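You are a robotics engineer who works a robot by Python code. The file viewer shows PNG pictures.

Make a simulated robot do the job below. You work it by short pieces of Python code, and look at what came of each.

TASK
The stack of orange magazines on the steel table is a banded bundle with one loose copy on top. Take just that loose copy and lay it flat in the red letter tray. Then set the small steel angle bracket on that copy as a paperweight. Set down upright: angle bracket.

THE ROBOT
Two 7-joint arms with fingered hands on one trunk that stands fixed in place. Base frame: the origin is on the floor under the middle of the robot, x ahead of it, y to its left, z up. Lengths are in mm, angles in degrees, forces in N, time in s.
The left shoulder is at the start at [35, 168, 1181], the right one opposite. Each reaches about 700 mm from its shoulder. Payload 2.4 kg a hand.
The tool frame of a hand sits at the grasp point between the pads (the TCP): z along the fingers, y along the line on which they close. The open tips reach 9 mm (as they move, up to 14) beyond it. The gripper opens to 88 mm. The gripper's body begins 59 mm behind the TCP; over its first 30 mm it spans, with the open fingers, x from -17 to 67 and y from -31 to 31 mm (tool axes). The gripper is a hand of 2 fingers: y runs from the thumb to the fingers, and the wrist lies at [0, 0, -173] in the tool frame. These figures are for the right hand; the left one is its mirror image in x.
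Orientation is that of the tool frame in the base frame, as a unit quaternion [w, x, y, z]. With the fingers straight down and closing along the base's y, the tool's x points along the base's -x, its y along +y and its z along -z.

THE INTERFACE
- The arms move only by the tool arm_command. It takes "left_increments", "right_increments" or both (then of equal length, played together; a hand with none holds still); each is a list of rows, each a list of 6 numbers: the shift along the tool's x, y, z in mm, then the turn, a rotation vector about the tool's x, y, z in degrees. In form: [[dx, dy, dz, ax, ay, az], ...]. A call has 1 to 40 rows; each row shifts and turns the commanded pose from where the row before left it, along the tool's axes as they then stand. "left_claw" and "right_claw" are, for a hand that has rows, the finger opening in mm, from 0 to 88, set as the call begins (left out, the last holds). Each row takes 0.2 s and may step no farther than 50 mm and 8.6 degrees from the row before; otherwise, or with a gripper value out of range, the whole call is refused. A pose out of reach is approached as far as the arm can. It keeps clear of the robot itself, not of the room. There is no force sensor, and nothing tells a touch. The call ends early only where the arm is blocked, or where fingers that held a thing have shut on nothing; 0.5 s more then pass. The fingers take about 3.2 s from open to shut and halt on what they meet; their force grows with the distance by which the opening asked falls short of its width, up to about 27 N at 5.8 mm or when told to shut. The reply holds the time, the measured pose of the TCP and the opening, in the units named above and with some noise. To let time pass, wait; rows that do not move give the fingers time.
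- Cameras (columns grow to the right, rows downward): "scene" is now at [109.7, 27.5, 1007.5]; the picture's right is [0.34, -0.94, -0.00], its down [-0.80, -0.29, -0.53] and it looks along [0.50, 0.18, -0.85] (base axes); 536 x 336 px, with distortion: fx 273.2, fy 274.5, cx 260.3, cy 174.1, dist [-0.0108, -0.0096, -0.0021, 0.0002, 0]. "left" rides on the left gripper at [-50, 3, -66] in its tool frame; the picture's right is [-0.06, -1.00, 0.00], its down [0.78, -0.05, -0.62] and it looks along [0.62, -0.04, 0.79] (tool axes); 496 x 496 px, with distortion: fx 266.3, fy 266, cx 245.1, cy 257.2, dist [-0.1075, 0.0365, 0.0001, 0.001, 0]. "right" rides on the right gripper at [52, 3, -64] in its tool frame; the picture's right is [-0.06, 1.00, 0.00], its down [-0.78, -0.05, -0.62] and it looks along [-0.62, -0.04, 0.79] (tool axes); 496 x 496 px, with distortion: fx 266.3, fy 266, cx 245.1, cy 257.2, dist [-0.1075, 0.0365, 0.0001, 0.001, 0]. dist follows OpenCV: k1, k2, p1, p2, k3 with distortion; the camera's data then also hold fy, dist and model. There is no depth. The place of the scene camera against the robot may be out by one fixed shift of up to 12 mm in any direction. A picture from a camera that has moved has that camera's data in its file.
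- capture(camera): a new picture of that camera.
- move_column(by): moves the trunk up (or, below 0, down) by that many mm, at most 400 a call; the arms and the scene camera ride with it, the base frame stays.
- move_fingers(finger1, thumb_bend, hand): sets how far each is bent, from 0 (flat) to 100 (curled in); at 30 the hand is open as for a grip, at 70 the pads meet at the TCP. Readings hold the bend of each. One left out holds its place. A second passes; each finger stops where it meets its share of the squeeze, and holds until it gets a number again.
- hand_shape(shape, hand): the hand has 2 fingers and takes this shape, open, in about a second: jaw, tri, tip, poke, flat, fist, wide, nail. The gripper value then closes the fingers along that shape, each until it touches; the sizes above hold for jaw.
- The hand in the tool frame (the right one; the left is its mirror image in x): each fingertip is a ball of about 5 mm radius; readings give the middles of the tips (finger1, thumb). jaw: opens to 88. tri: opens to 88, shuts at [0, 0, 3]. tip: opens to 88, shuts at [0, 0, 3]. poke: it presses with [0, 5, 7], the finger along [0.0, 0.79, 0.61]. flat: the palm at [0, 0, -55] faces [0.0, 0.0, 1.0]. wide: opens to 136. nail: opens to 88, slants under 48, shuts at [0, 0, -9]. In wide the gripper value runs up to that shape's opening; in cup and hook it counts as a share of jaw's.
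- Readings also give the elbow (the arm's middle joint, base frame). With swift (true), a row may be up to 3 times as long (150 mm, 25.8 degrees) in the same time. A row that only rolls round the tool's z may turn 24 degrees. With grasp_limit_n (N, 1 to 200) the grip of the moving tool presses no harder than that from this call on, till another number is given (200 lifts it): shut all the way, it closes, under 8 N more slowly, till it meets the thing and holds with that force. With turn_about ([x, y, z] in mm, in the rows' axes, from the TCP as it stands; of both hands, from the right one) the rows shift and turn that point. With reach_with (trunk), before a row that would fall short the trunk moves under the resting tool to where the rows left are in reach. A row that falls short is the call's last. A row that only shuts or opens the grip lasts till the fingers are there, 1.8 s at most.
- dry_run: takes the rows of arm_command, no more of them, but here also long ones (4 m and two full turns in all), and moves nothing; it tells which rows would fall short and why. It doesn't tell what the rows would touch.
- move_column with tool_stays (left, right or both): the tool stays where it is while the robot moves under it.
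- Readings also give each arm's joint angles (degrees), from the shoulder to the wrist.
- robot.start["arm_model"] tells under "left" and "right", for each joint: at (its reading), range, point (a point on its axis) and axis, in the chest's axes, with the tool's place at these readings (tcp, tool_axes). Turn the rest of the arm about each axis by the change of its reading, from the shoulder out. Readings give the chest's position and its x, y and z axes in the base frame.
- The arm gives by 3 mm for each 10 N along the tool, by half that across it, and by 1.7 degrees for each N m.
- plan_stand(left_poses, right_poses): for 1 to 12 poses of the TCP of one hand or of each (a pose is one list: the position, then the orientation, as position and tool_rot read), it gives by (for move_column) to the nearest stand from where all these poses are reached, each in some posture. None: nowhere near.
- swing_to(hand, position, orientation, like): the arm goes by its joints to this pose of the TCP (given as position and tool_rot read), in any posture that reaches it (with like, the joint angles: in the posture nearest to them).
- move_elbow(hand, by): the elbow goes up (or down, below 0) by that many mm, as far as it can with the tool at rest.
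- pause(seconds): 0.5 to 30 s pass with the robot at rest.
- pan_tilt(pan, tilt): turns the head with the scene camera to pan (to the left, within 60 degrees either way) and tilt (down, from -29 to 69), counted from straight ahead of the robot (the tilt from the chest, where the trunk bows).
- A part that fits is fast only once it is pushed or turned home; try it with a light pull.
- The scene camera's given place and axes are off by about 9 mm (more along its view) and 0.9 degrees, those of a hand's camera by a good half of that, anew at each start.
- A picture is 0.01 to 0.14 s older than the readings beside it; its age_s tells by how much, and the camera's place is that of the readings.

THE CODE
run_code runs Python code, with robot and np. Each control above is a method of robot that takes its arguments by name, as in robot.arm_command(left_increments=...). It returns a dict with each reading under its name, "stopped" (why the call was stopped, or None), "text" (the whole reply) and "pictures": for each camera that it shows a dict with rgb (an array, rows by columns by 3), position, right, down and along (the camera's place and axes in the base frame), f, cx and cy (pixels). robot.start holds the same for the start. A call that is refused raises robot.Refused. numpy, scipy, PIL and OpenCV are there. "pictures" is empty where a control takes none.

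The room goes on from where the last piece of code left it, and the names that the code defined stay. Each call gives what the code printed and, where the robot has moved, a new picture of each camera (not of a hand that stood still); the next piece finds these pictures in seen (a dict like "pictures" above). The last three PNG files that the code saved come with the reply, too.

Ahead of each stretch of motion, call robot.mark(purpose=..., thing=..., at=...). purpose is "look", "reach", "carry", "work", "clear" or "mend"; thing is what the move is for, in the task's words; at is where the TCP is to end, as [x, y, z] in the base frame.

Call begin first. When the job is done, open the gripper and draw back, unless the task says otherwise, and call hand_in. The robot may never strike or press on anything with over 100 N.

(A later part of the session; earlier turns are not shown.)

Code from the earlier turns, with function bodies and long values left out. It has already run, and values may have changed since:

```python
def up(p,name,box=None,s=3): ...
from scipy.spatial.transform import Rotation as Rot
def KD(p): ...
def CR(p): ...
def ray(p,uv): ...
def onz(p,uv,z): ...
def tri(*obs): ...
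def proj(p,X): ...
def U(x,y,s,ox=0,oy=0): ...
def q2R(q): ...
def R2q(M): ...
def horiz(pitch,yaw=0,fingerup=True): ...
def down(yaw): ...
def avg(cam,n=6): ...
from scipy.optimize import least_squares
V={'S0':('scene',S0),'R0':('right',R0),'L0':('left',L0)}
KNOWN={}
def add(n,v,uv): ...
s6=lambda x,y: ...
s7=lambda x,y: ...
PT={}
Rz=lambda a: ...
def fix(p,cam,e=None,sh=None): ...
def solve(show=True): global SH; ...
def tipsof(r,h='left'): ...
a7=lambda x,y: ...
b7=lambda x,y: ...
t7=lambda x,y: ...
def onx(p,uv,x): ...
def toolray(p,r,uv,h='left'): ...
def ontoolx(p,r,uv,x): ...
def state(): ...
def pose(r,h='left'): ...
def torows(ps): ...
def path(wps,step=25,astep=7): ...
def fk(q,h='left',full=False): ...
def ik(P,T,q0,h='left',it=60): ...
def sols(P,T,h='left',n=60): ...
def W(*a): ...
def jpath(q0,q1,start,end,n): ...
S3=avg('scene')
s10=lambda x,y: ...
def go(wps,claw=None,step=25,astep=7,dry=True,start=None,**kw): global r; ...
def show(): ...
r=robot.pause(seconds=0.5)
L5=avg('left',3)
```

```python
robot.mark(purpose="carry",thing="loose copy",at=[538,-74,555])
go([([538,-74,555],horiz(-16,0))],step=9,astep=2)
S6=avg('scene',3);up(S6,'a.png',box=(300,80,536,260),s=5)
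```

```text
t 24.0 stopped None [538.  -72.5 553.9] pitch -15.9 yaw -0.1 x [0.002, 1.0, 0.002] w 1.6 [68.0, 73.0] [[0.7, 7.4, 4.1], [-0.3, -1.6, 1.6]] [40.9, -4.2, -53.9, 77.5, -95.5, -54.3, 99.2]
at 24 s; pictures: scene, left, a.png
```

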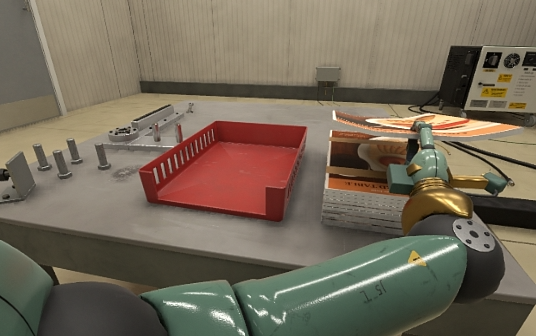

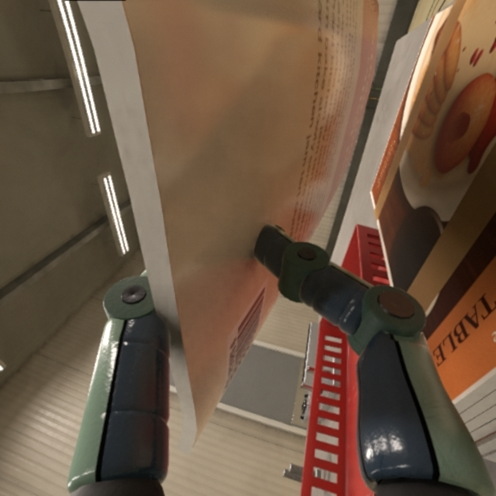

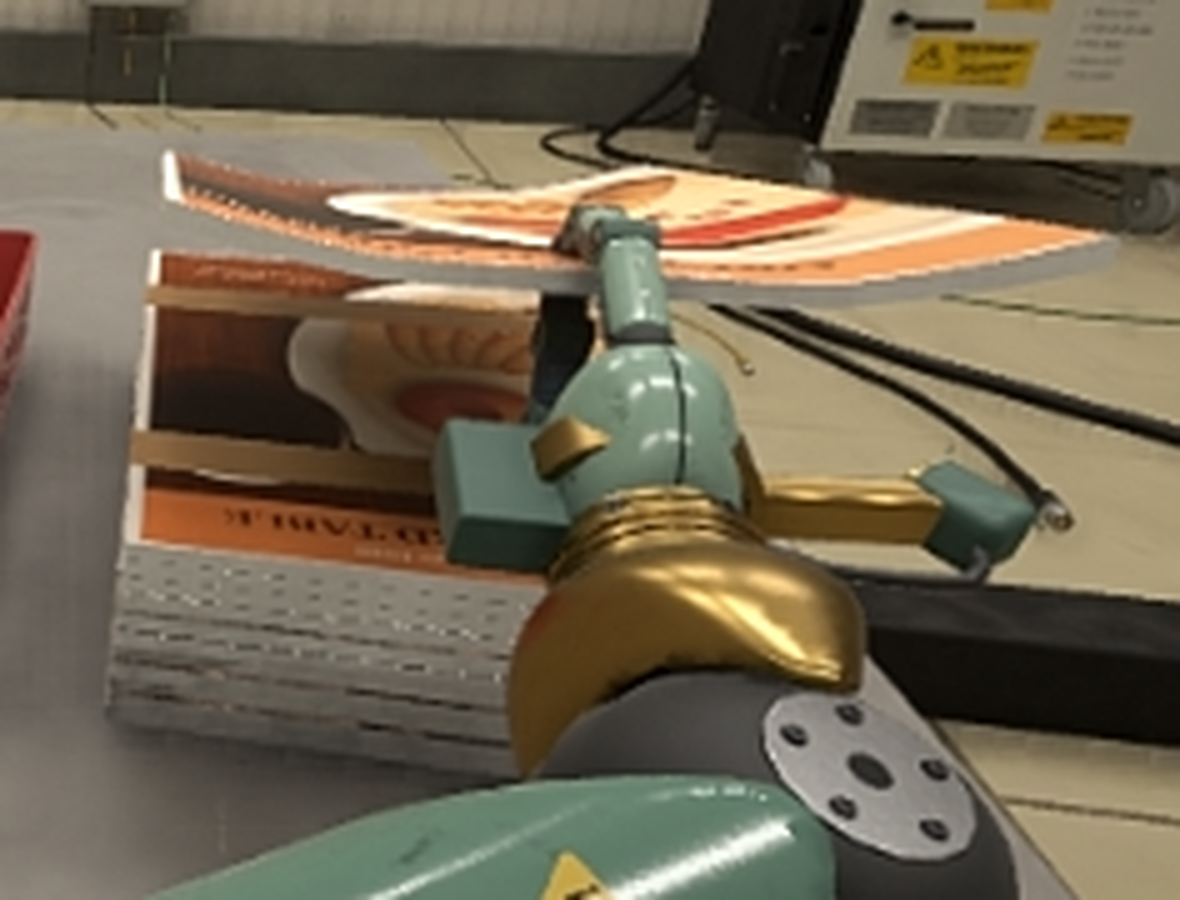

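```python
MAG={'NL':[493.7,23.9,479.9],'NR':[492.4,-168.1,484.1],'FR':[800,-168.8,485],'FL':[802.5,23.3,481.3],'bean':PT['bean'],'bean2':PT['bean2'],'hole':PT['hole'],'dot':PT['dot']}
O=np.array([531.7,-73.8,465.]);MAG={k:np.array(v)-O for k,v in MAG.items()}
def fitmag(obs,pinch=None,x0=None):
    def res(x):
        M=Rot.from_euler('xyz',x[3:],degrees=True).as_matrix();o=[]
        for p,n,uv in obs: o+=list(proj(p,x[:3]+M@MAG[n])[0]-uv)
        if pinch is not None: o+=list(M.T@(x[:3]-pinch)/[8,8,1.5])
        return o
    s=least_squares(res,np.r_[pinch if x0 is None else x0,0,10,0]);x=s.x;M=Rot.from_euler('xyz',x[3:],degrees=True).as_matrix()
    print('origin',x[:3],'roll,pitch,yaw',x[3:],'res',np.abs(s.fun).max().round(1))
    if pinch is not None: print('pinch in mag',M.T@(pinch-x[:3]))
    for n in('NL','NR','FL','FR'): print(n,x[:3]+M@MAG[n])
    print('far mid bottom',x[:3]+M@[269.5,1.5,-2.7],'near mid bottom',x[:3]+M@[-38.7,1.5,-2.7])
    return x
Sx=fix(S6,'scene');u=lambda x,y:U(x,y,5,300,80)
x=fitmag([(Sx,'FL',u(166,152)),(Sx,'NL',u(165,198)),(Sx,'FR',u(652,165)),(Sx,'NR',u(1118,236)),(fix(seen['left'],'left'),'NL',(185,449))],np.mean(tipsof(r),0))
```

```text
origin [539.2 -73.9 554. ] roll,pitch,yaw [-1.1  9.8 -0.7] res 2.6
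pinch in mag [0.2 1.6 3.6]
NL [505.   24.4 573.2]
NR [ 502.9 -167.4  581.3]
FL [809.6  20.3 522.1]
FR [ 806.1 -171.6  529.9]
far mid bottom [804.3 -75.6 505.5] near mid bottom [500.6 -72.1 557.9]
at 24 s; pictures: none, as the robot has not moved
```

```python
L6=avg('left',4);V.update(L6=('left',L6));r6=r
up(L6,'a.png',box=(280,170,440,330),s=8)
print((proj(fix(L6,'left'),[PT['topFR'],PT['topFL']])-[280,170]+.5)*8)
```

```text
[[ 604.   420.3]
 [ 305.5 1235.9]]
at 24 s; pictures: a.png
```

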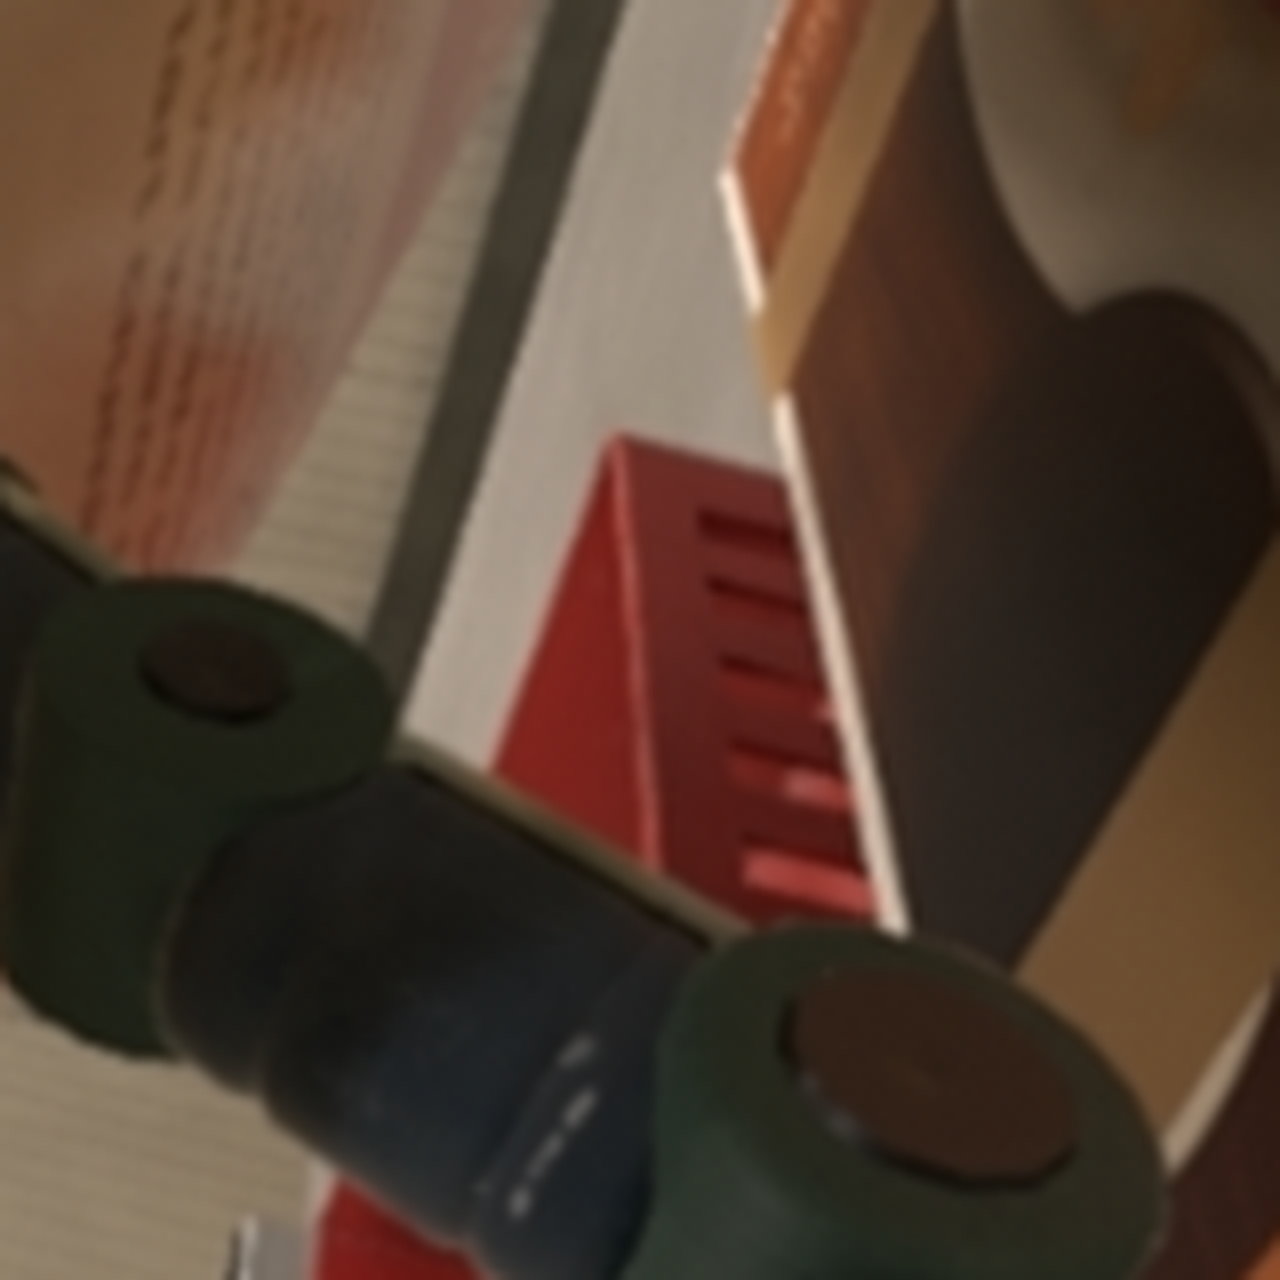

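```python
robot.mark(purpose="carry",thing="loose copy",at=[587,207,512])
go([([562,90,556],horiz(-16,0)),([580,203,545],horiz(-15,.5)),([587,207,512],horiz(-10,.7))],step=17,astep=2)
S7=avg('scene',3);L7=avg('left',3);r7=r;up(S7,'a.png',box=(110,90,330,250),s=6)
```

```text
t 28.7 stopped None [586.2 205.1 511.6] pitch -10.2 yaw 0.6 x [-0.01, 1.0, -0.001] w 0.6 [68.0, 73.0] [[0.7, 7.4, 4.1], [0.0, -2.5, 2.2]] [37.8, 34.2, -39.7, 84.5, -89.2, -37.0, 127.1]
at 29 s; pictures: scene, left, a.png
```

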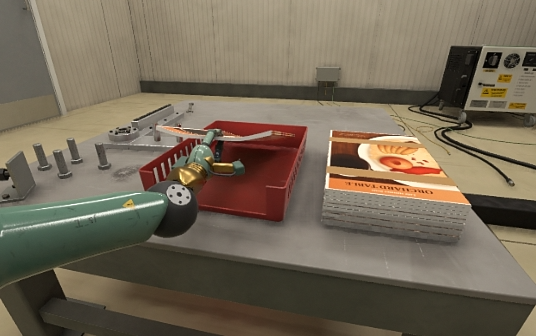

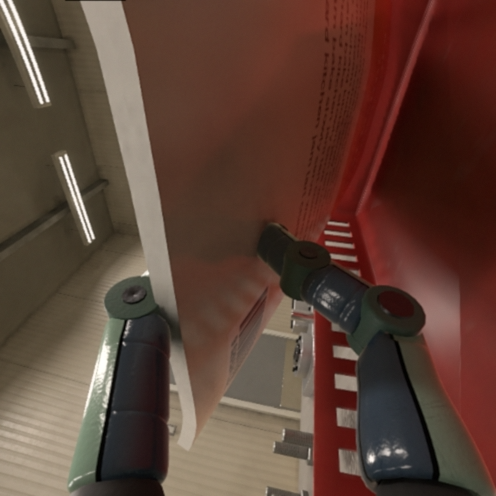

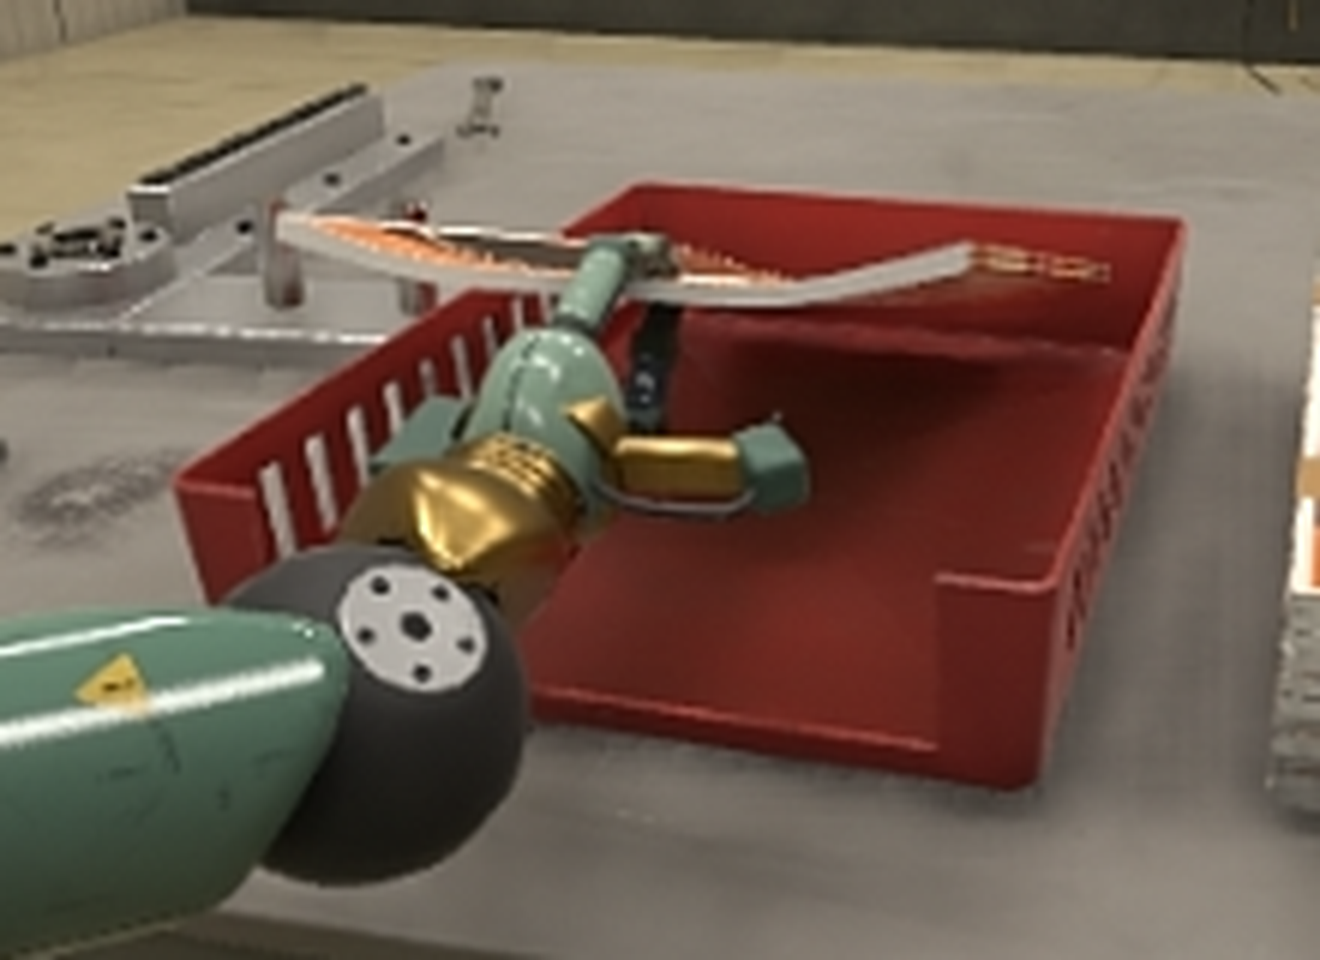

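```python
Sx=fix(S7,'scene');u=lambda x,y:U(x,y,6,110,90);Lx=fix(L7,'left')
x=fitmag([(Sx,'NL',u(280,213)),(Sx,'FR',u(1112,268)),(Sx,'NR',u(970,242)),(Lx,'NL',(182,449))],np.mean(tipsof(r),0))
up(L7,'a.png',box=(280,0,496,496),s=3)
print((proj(Lx,[PT['floorFL'],PT['topFL'],[863,110,405],[863,220,405],[700,329,405],[600,329,405]])-[280,0]+.5)*3)
```

```text
origin [587.8 204.4 510.7] roll,pitch,yaw [-1.8 18.   0.2] res 2.7
pinch in mag [-0.2  1.   4. ]
NL [555.1 302.4 533.7]
NR [557.6 110.6 543.9]
FL [849.1 302.7 439.5]
FR [850.4 110.8 449.6]
far mid bottom [843.3 206.6 424.7] near mid bottom [550.2 205.7 520.1]
[[ 229.3  635.2]
 [  92.3  625.6]
 [ 459.1   -5.1]
 [ 318.5  390.8]
 [ 310.7  907.9]
 [ 407.3 1267.6]]
at 29 s; pictures: a.png
```

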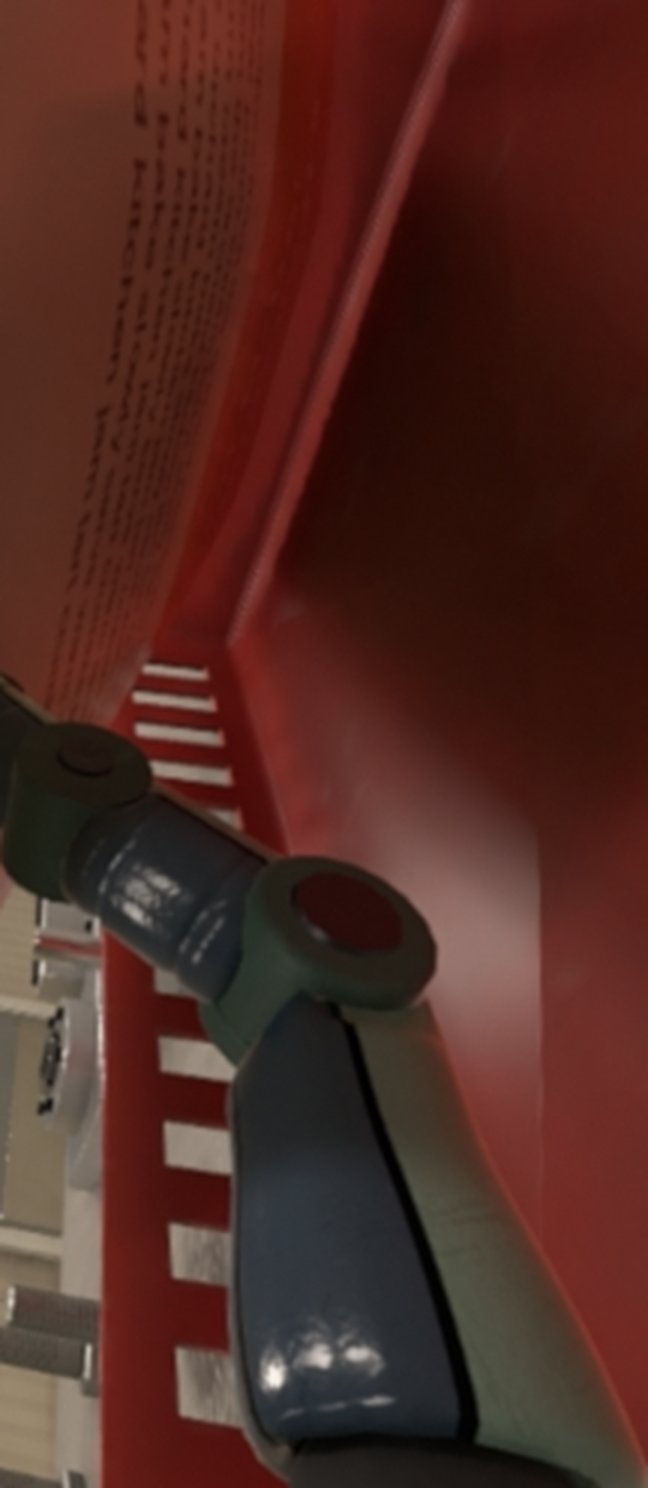

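```python
robot.mark(purpose="carry",thing="loose copy",at=[587,207,462])
go([([595,207,499],horiz(-7,.5)),([590,207,482],horiz(8,.3)),([587,207,462],horiz(29,0))],step=7,astep=3)
S8=avg('scene',3);L8=avg('left',3);r8=r;up(S8,'a.png',box=(110,90,330,250),s=6)
```

```text
t 32.2 stopped None [588.5 209.  462.5] pitch 28.8 yaw -0.1 x [-0.001, 1.0, -0.004] w 1.2 [72.0, 70.0] [[0.5, 4.2, 1.2], [-0.3, -7.5, 4.3]] [53.1, 45.7, -55.6, 93.9, -5.7, -41.2, 71.2]
at 32 s; pictures: scene, left, a.png
```

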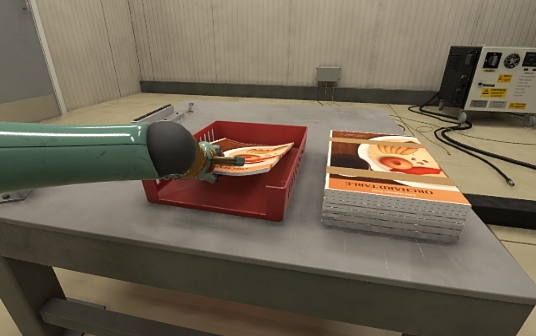

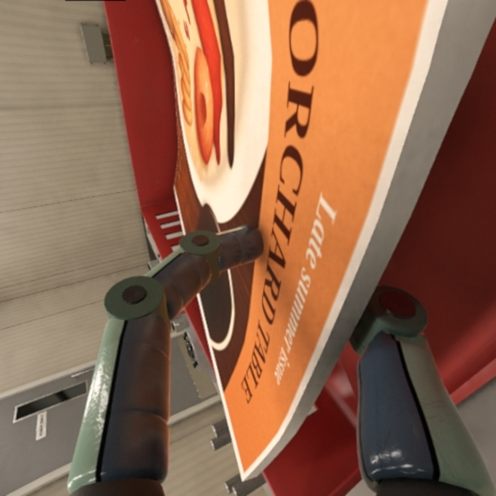

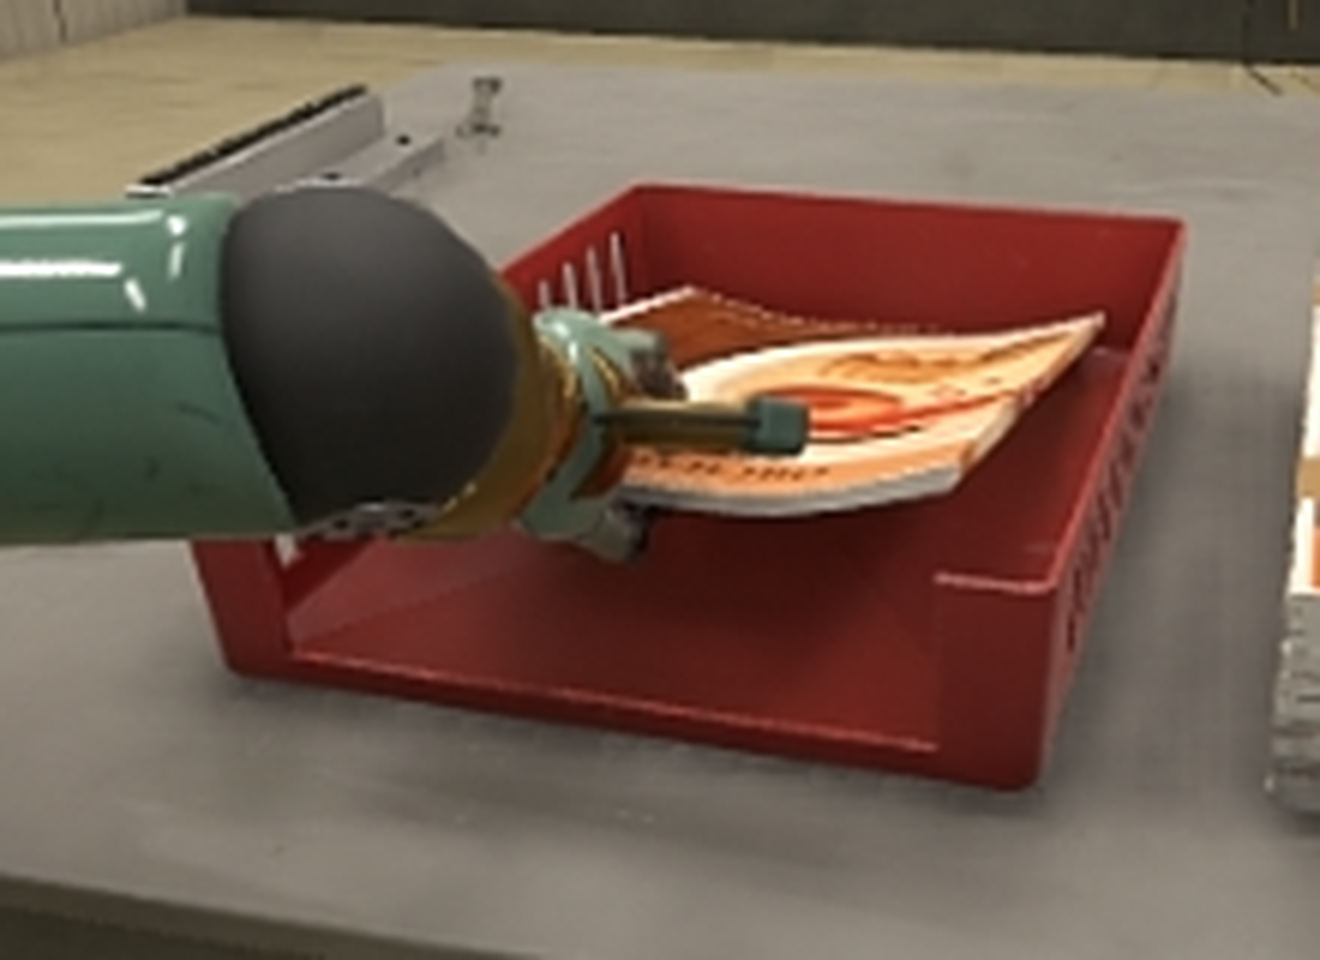

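```python
Sx=fix(S8,'scene');Lx=fix(L8,'left')
x=fitmag([(Sx,'FL',u(690,288)),(Sx,'FR',u(1104,316)),(Sx,'NR',u(959,469)),(Lx,'NL',(242,481)),(Lx,'FL',(173,187))],np.mean(tipsof(r),0))
P,T=pose(r)
robot.mark(purpose="clear",thing="loose copy",at=[594,208,460])
d=T.T@np.array([6,-1,-2.])
rows=[list(map(float,d/8))+[0,0,0]]*8+[[0]*6]*5
r=robot.arm_command(left_increments=rows,left_claw=88);show();print(tipsof(r))
S9=avg('scene',3);L9=avg('left',3);up(S9,'a.png',box=(110,90,330,250),s=6)
```

```text
origin [590.4 206.4 458. ] roll,pitch,yaw [ 0.6 11.4  0.8] res 1.1
pinch in mag [-0.6  2.7  1.7]
NL [555.  303.5 481.1]
NR [556.7 111.5 483.5]
FL [857.9 306.9 421.3]
FR [858.4 114.8 423.4]
far mid bottom [854.  211.5 402. ] near mid bottom [551.9 207.4 463. ]
t 36.1 stopped None [594.1 207.9 459.9] pitch 29.1 yaw -0.1 x [-0.002, 1.0, -0.006] w 87.5 [30.0, 30.0] [[0.1, 49.4, 4.7], [0.5, -49.0, 2.6]] [53.9, 44.6, -55.8, 91.8, -5.1, -40.4, 70.6]
[array([622.2, 208.3, 500.8]), array([572.6, 208.1, 415.8])]
at 36 s; pictures: scene, left, a.png
```

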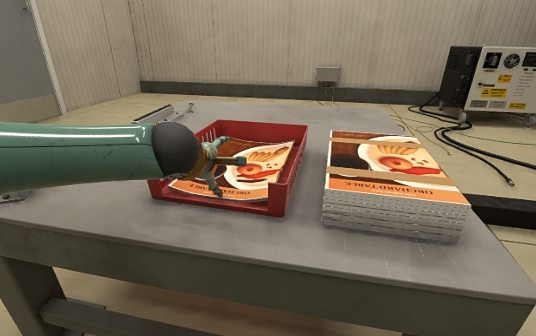

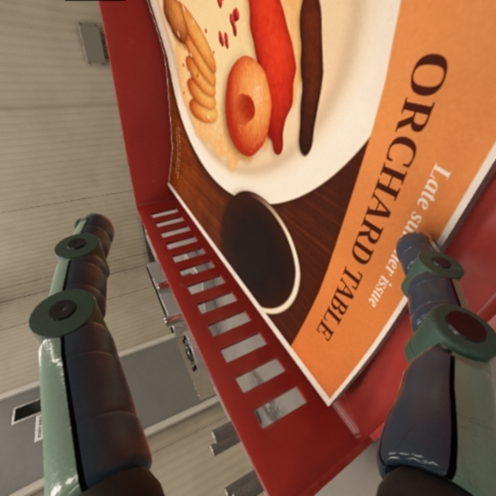

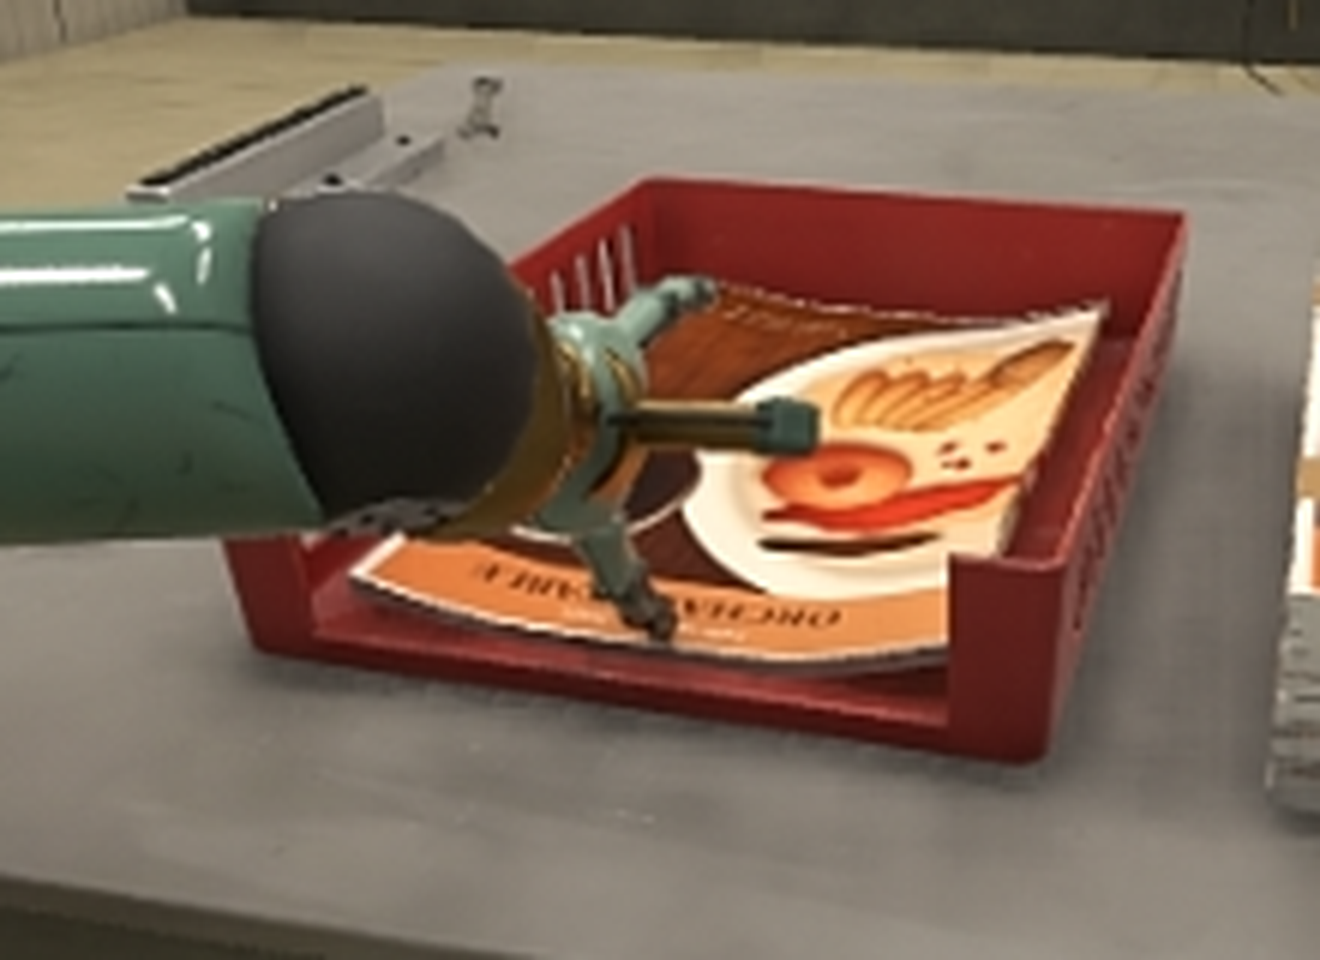

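```python
r9=r
Sx=fix(S9,'scene');Lx=fix(L9,'left')
xm=fitmag([(Sx,'NL',u(348,573)),(Sx,'FR',u(1108,303)),(Sx,'bean',u(757,543)),(Sx,'bean2',u(942,539)),(Lx,'NL',(331,405)),(Lx,'FL',(168,184)),(Lx,'bean',(304,155)),(Lx,'hole',(245,105))],x0=[600,207,408])
for n,a in dict(stubR=(950,555),openR=(946,722),openL=(316,635),topFL=(647,177),topFR=(1188,212)).items(): print(n,onz(Sx,u(*a),PT[n][2])-PT[n])
print({k:PT[k] for k in PT if k.startswith('br') or k=='knob'})
S3x=fix(S3,'scene')
for a in[(650,560),(450,480),(770,415),(1045,470)]: print('bolt',onz(S3x,s10(*a),406))
up(S9,'a.png',box=(180,165,260,215),s=14)
up(S7,'b.png',box=(0,120,130,220),s=10)
```

```text
origin [605.9 209.4 406.5] roll,pitch,yaw [-0.8  0.3 -0.2] res 1.1
NL [568.3 307.5 420.2]
NR [566.4 115.5 427.1]
FL [877.1 305.8 420.1]
FR [874.  113.8 426.5]
far mid bottom [875.4 210.  402.4] near mid bottom [567.2 211.  404. ]
stubR [16.1  0.5  0. ]
openR [13.3  0.1 -0. ]
openL [12.  -1.1  0. ]
topFL [11.5 -0.3  0. ]
topFR [13.3  0.3  0. ]
{'br1': array([452.5, 593.6, 407.1]), 'br2': array([479.8, 555.5, 406. ]), 'br3': array([527.7, 586.9, 406. ]), 'brT1': array([477.2, 556.9, 475.7]), 'brh1': array([470.3, 585.1, 411.4]), 'brh2': array([502.8, 606.8, 412.8]), 'knob': array([485. , 597.5, 447.7]), 'brT2': array([525.8, 586.7, 478.5])}
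bolt [576.8 565.2 406. ]
bolt [599.1 648.1 406. ]
bolt [649.1 607.6 406. ]
bolt [638.1 517.5 406. ]
at 36 s; pictures: a.png, b.png
```

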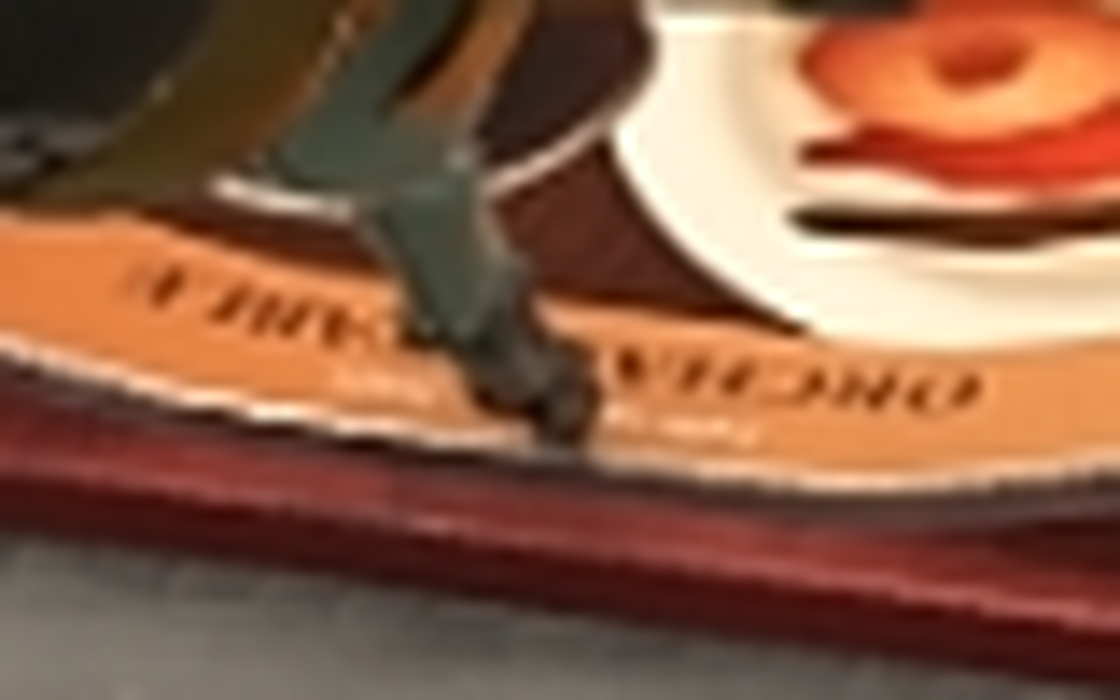

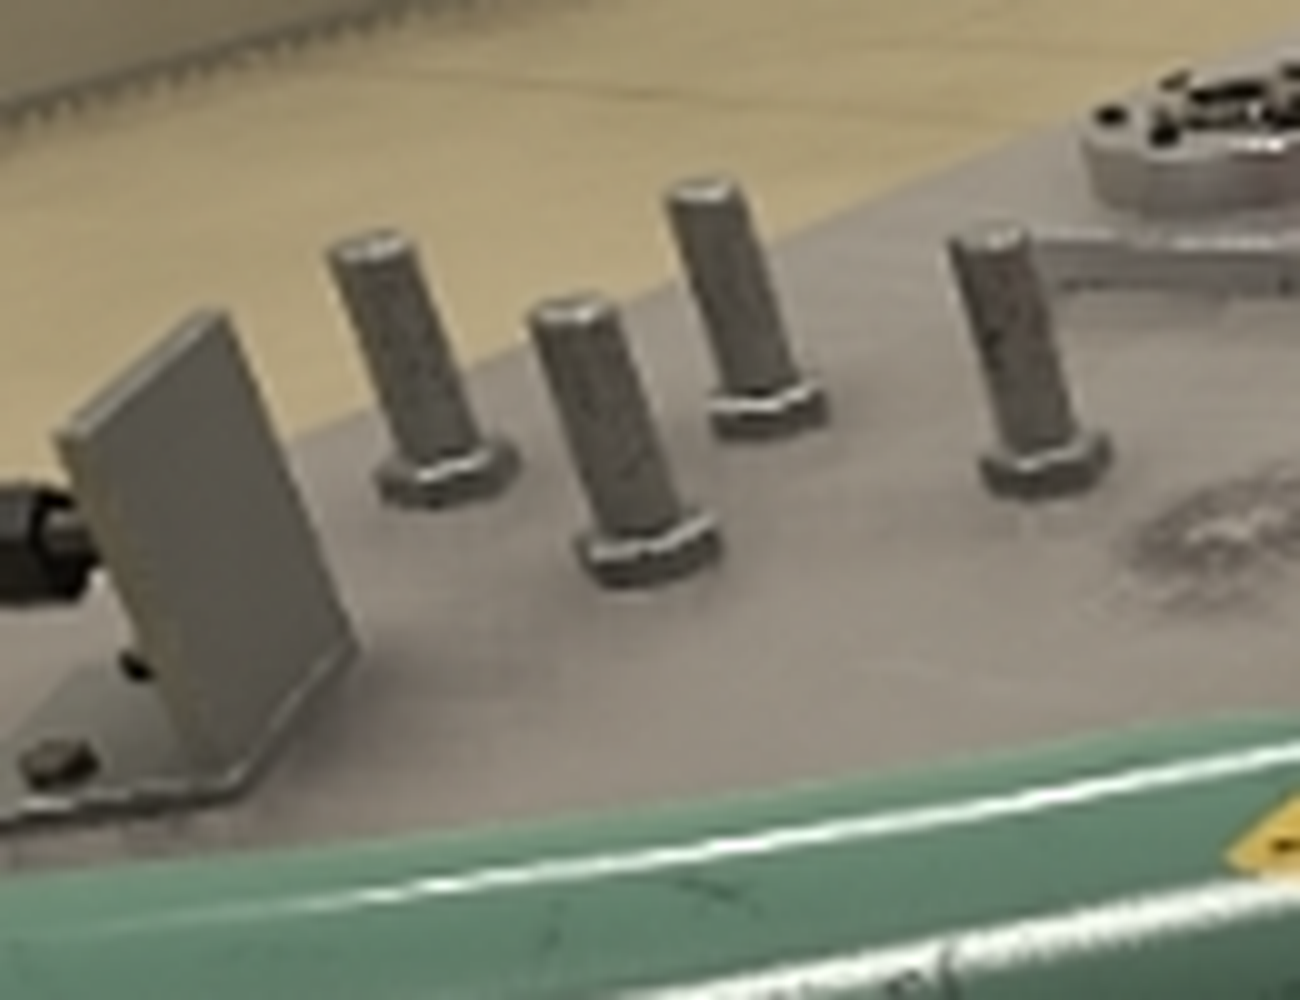

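```python
def side(p,y): return horiz(p,y)@Rz(-90)
pre=[462,547,505]
w=W(([582,212,505],horiz(30,2)@Rz(-8)),([510,370,550],horiz(34,17)@Rz(-52)),(pre,side(37,32.5)))
tail=W(([499,570,470],side(37,32.5)),([499,565,530],side(37,31)),([580,380,575],side(37,15)),([680,200,560],side(37,2)),([688,190,478],side(37,0)))
d=robot.dry_run(left_increments=torows([pose(r)]+w+tail))['text'];print(d)
if d.startswith('every'):
    robot.mark(purpose="reach",thing="angle bracket",at=pre)
    go(w,claw=26,step=24,astep=6.5)
    L10=avg('left',4);r10=r;up(L10,'a.png',s=3)
```

```text
every row is in reach
left fingertips at the last pose, as now bent (base frame): [[691.0, 238.0, 476.0], [690.0, 140.0, 476.0]]
t 41.3 stopped None [463.2 545.  504.1] pitch 36.9 yaw 32.3 x [-0.508, -0.322, -0.799] w 25.5 [58.0, 59.0] [[0.5, 18.4, 3.1], [-0.6, -18.5, 3.0]] [-0.9, 79.7, -1.0, 87.4, 24.1, -28.4, 162.2]
at 41 s; pictures: scene, left, a.png
```

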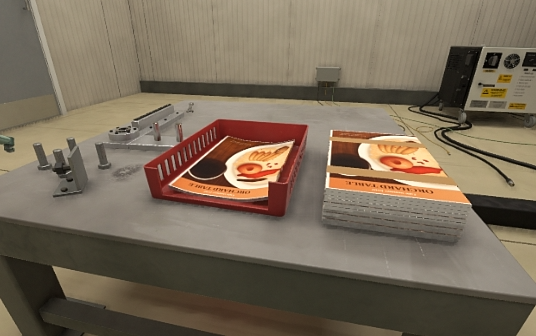

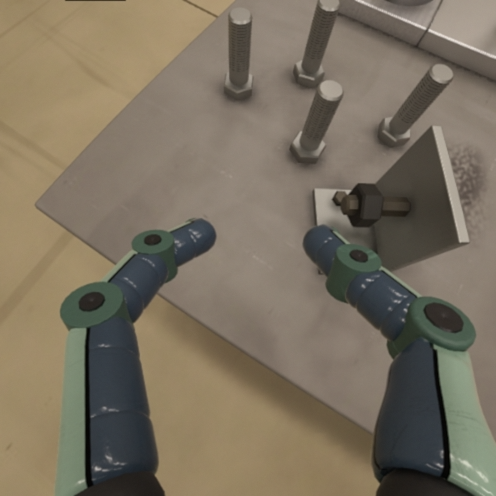

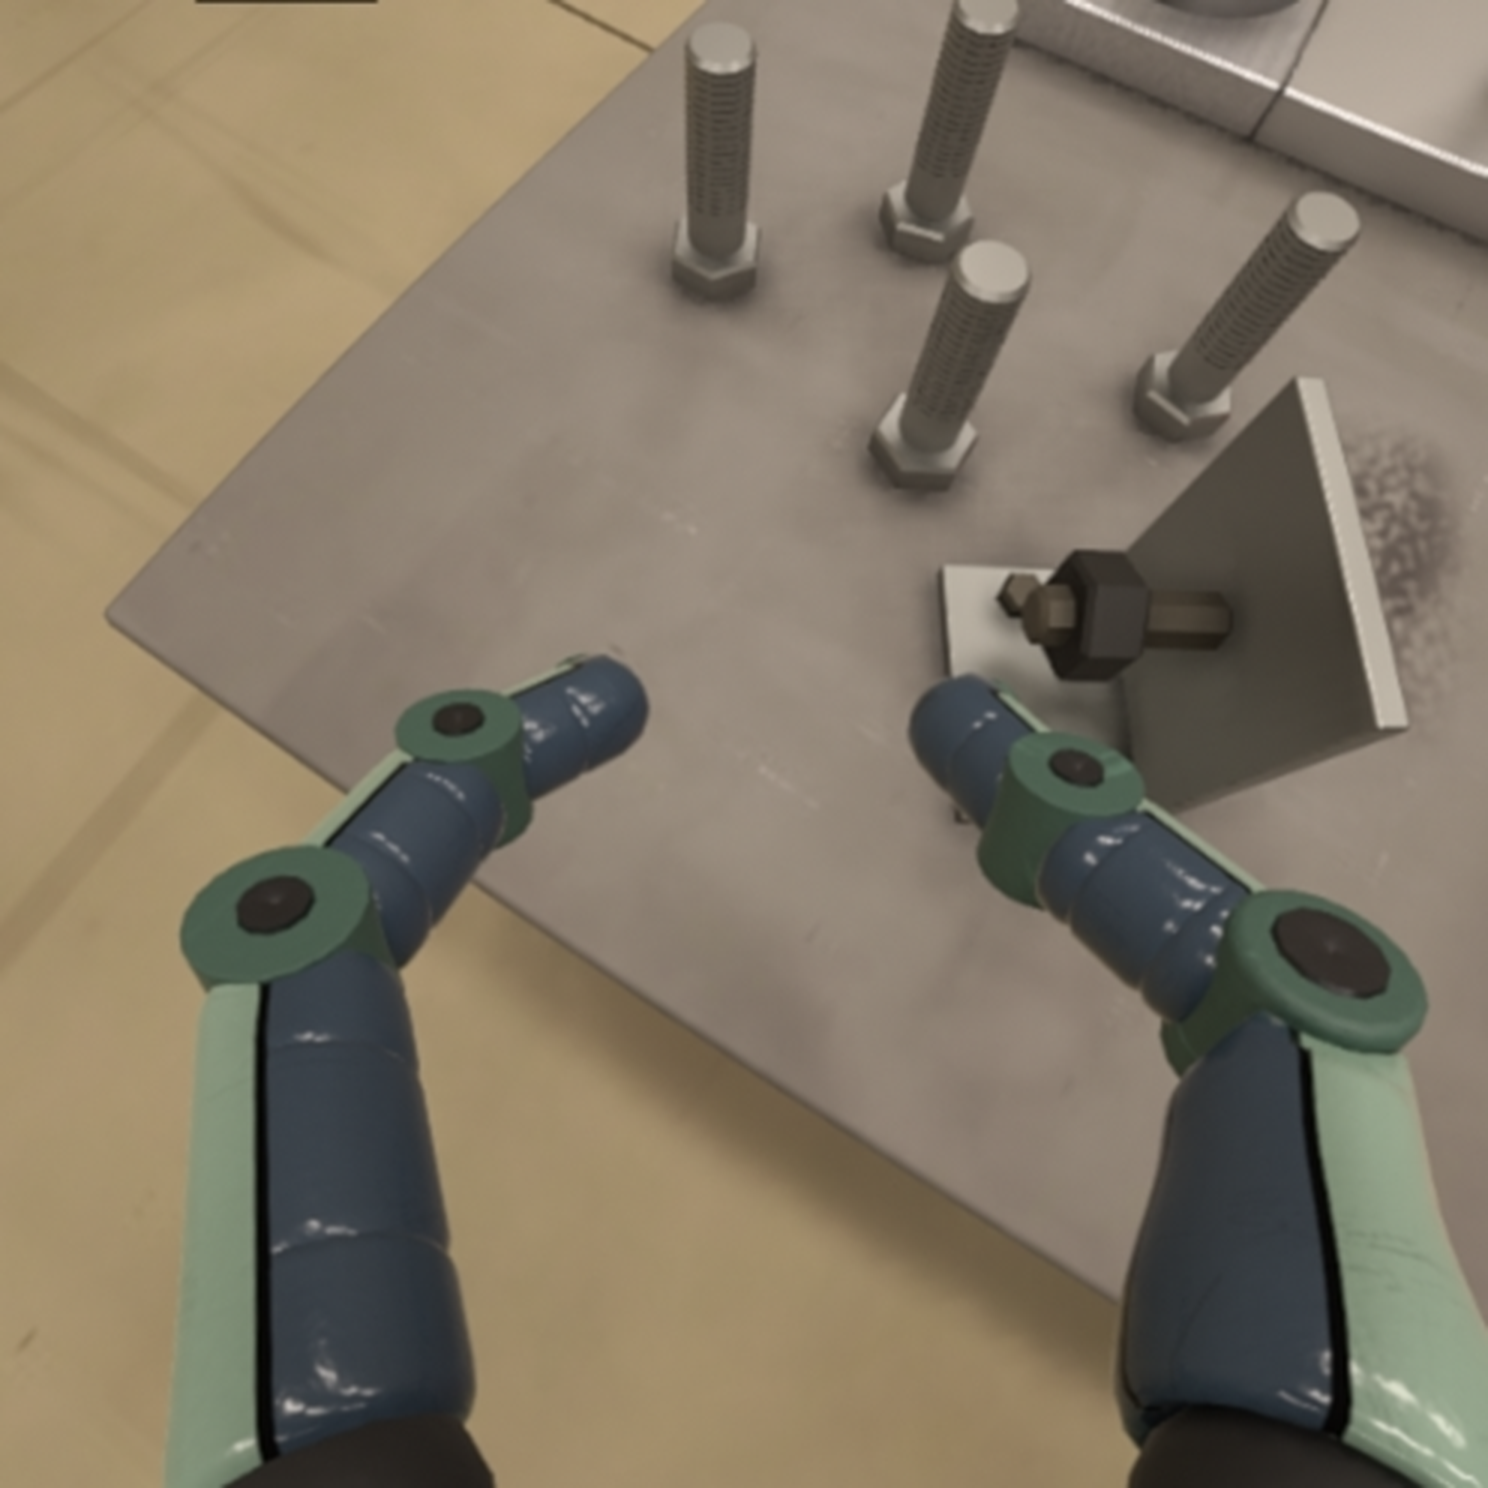

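```python
S10=avg('scene');up(S10,'a.png',box=(0,120,130,220),s=10)
Lx=fix(L10,'left')
for a,z in[((1310,379),477),((1392,727),477),((945,567),406),((1230,620),448),((1100,615),448),((990,270),465),((1323,221),465),((720,48),465),((105,615),401)]: print(a,onz(Lx,U(*a,3),z))
```

```text
(1310, 379) [575.3 511.6 477. ]
(1392, 727) [524.4 476.7 477. ]
(945, 567) [552.3 547.4 406. ]
(1230, 620) [549. 495. 448.]
(1100, 615) [534.  516.7 448. ]
(990, 270) [574.3 569.6 465. ]
(1323, 221) [631.4 521.3 465. ]
(720, 48) [593.6 645.6 465. ]
(105, 615) [423.2 711.9 401. ]
at 41 s; pictures: a.png
```

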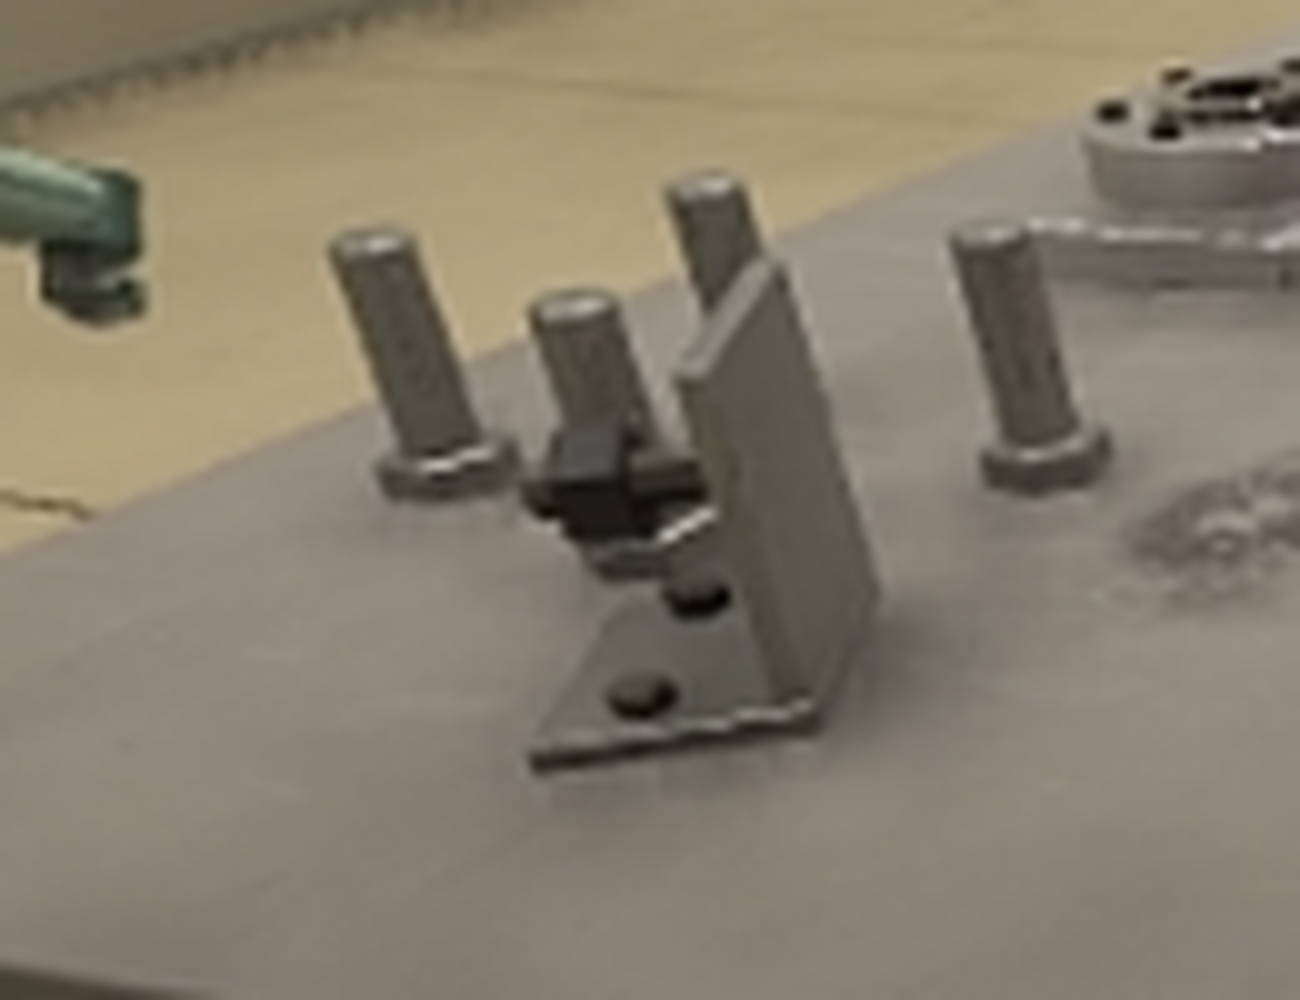

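```python
V.update(L10=('left',L10),S10=('scene',S10))
for n,a,b in [('T1',(688,378),(1392,727)),('T2',(765,256),(1310,379)),('B1',(529,755),(955,822)),('h2',(698,592),(1020,593)),('nut',(590,483),(1095,615)),('boltA',(572,305),(990,270)),('boltB',(990,236),(1323,221)),('boltC',(372,243),(720,48)),('boltD',(706,186),(986,9))]:
    add(n,'S10',s10(*a));add(n,'L10',U(*b,3))
add('tabNL','L10',U(104,615,3))
t=tipsof(r10);KNOWN['tipF10']=(t[0],1);KNOWN['tipT10']=(t[1],1)
add('tipF10','L10',U(598,705,3));add('tipT10','L10',U(960,725,3));add('tipT10','S10',s10(115,297))
solve(['T1','T2','B1','h2','nut','boltA','boltB','boltC','boltD','tabNL','tabNR','tipF10','tipT10'])
dv=PT['T2']-PT['T1'];print(np.linalg.norm(dv),np.degrees(np.arctan2(dv[1],dv[0])),(PT['T1']+PT['T2'])/2)
```

```text
scene [1.38, 1.46, 14.97, -0.24, 0.4, 0.29]
right [6.52, 2.61, 4.42, 0.01, 0.25, -0.02]
left [-3.49, 1.68, 6.45, -0.08, -0.51, -0.11]
[-0.3 -3.7 -6.5]
tabNR [ 457.9 -234.7  398.5] sd [1.4 1.3 1.4] {'S0': 0.2, 'R0': 0.2, 'S1': 0.6, 'R1': 0.5}
tabNL [423.  714.4 397.5] sd [0.8 2.1 2.2] {'S0': 0.4, 'S1': 0.2, 'L10': 0.0}
T1 [526.2 475.  475. ] sd [0.9 0.6 1. ] {'L10': 0.1, 'S10': 0.6}
T2 [576.8 510.6 475.8] sd [1.2 0.6 1. ] {'L10': 0.1, 'S10': 0.4}
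B1 [499.6 512.1 404.9] sd [0.8 0.6 1.4] {'L10': 0.2, 'S10': 0.6}
h2 [554.6 528.2 410.6] sd [1.1 0.6 1.4] {'L10': 0.1, 'S10': 0.2}
nut [533.9 516.7 447.4] sd [1.  0.6 1.3] {'L10': 0.3, 'S10': 1.0}
boltA [580.5 570.1 459.7] sd [1.5 0.7 1.3] {'L10': 0.0, 'S10': 0.0}
boltB [640.7 519.8 459.3] sd [1.6 0.6 1.1] {'L10': 0.0, 'S10': 0.2}
boltC [599.9 649.1 460.2] sd [2.2 1.7 1.6] {'L10': 0.0, 'S10': 0.1}
boltD [650.3 609.5 459.8] sd [2.1 1.1 1.3] {'L10': 0.1, 'S10': 0.3}
tipF10 [455.2 562.7 502.1] sd [0.5 0.6 1. ] {'L10': 0.1}
tipT10 [474.9 531.7 502. ] sd [0.6 0.5 0.8] {'L10': 0.3, 'S10': 0.7}
61.935076631253416 35.157524332593574 [551.5 492.8 475.4]
at 41 s; pictures: none, as the robot has not moved
```

```python
g=[549.6,491.5,467]
w=W(([528,480,503],side(39,35.2)),([540,484.7,487],side(40,35.2)),(g,side(40,35.2)))
tail=W(([548,488,520],side(40,34)),([590,380,575],side(40,18)),([675,200,560],side(40,2)),([682,190,478],side(40,0)))
d=robot.dry_run(left_increments=torows([pose(r)]+w+tail))['text'];print(d)
if d.startswith('every'):
    robot.mark(purpose="reach",thing="angle bracket",at=g)
    go(w,claw=20,step=13,astep=4)
    L11=avg('left',3);S11=avg('scene',3);up(L11,'a.png',s=2);up(S11,'b.png',box=(0,120,130,220),s=8)
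```

```text
every row is in reach
left fingertips at the last pose, as now bent (base frame): [[684.0, 210.0, 477.0], [684.0, 174.0, 477.0]]
t 44.0 stopped None [547.8 492.6 468.2] pitch 39.8 yaw 35.3 x [-0.524, -0.367, -0.768] w 19.1 [61.0, 61.0] [[0.0, 14.3, 4.6], [0.1, -16.1, 3.3]] [40.1, 51.6, -15.9, 72.4, 19.3, -44.6, 136.8]
at 44 s; pictures: scene, left, a.png, b.png
```

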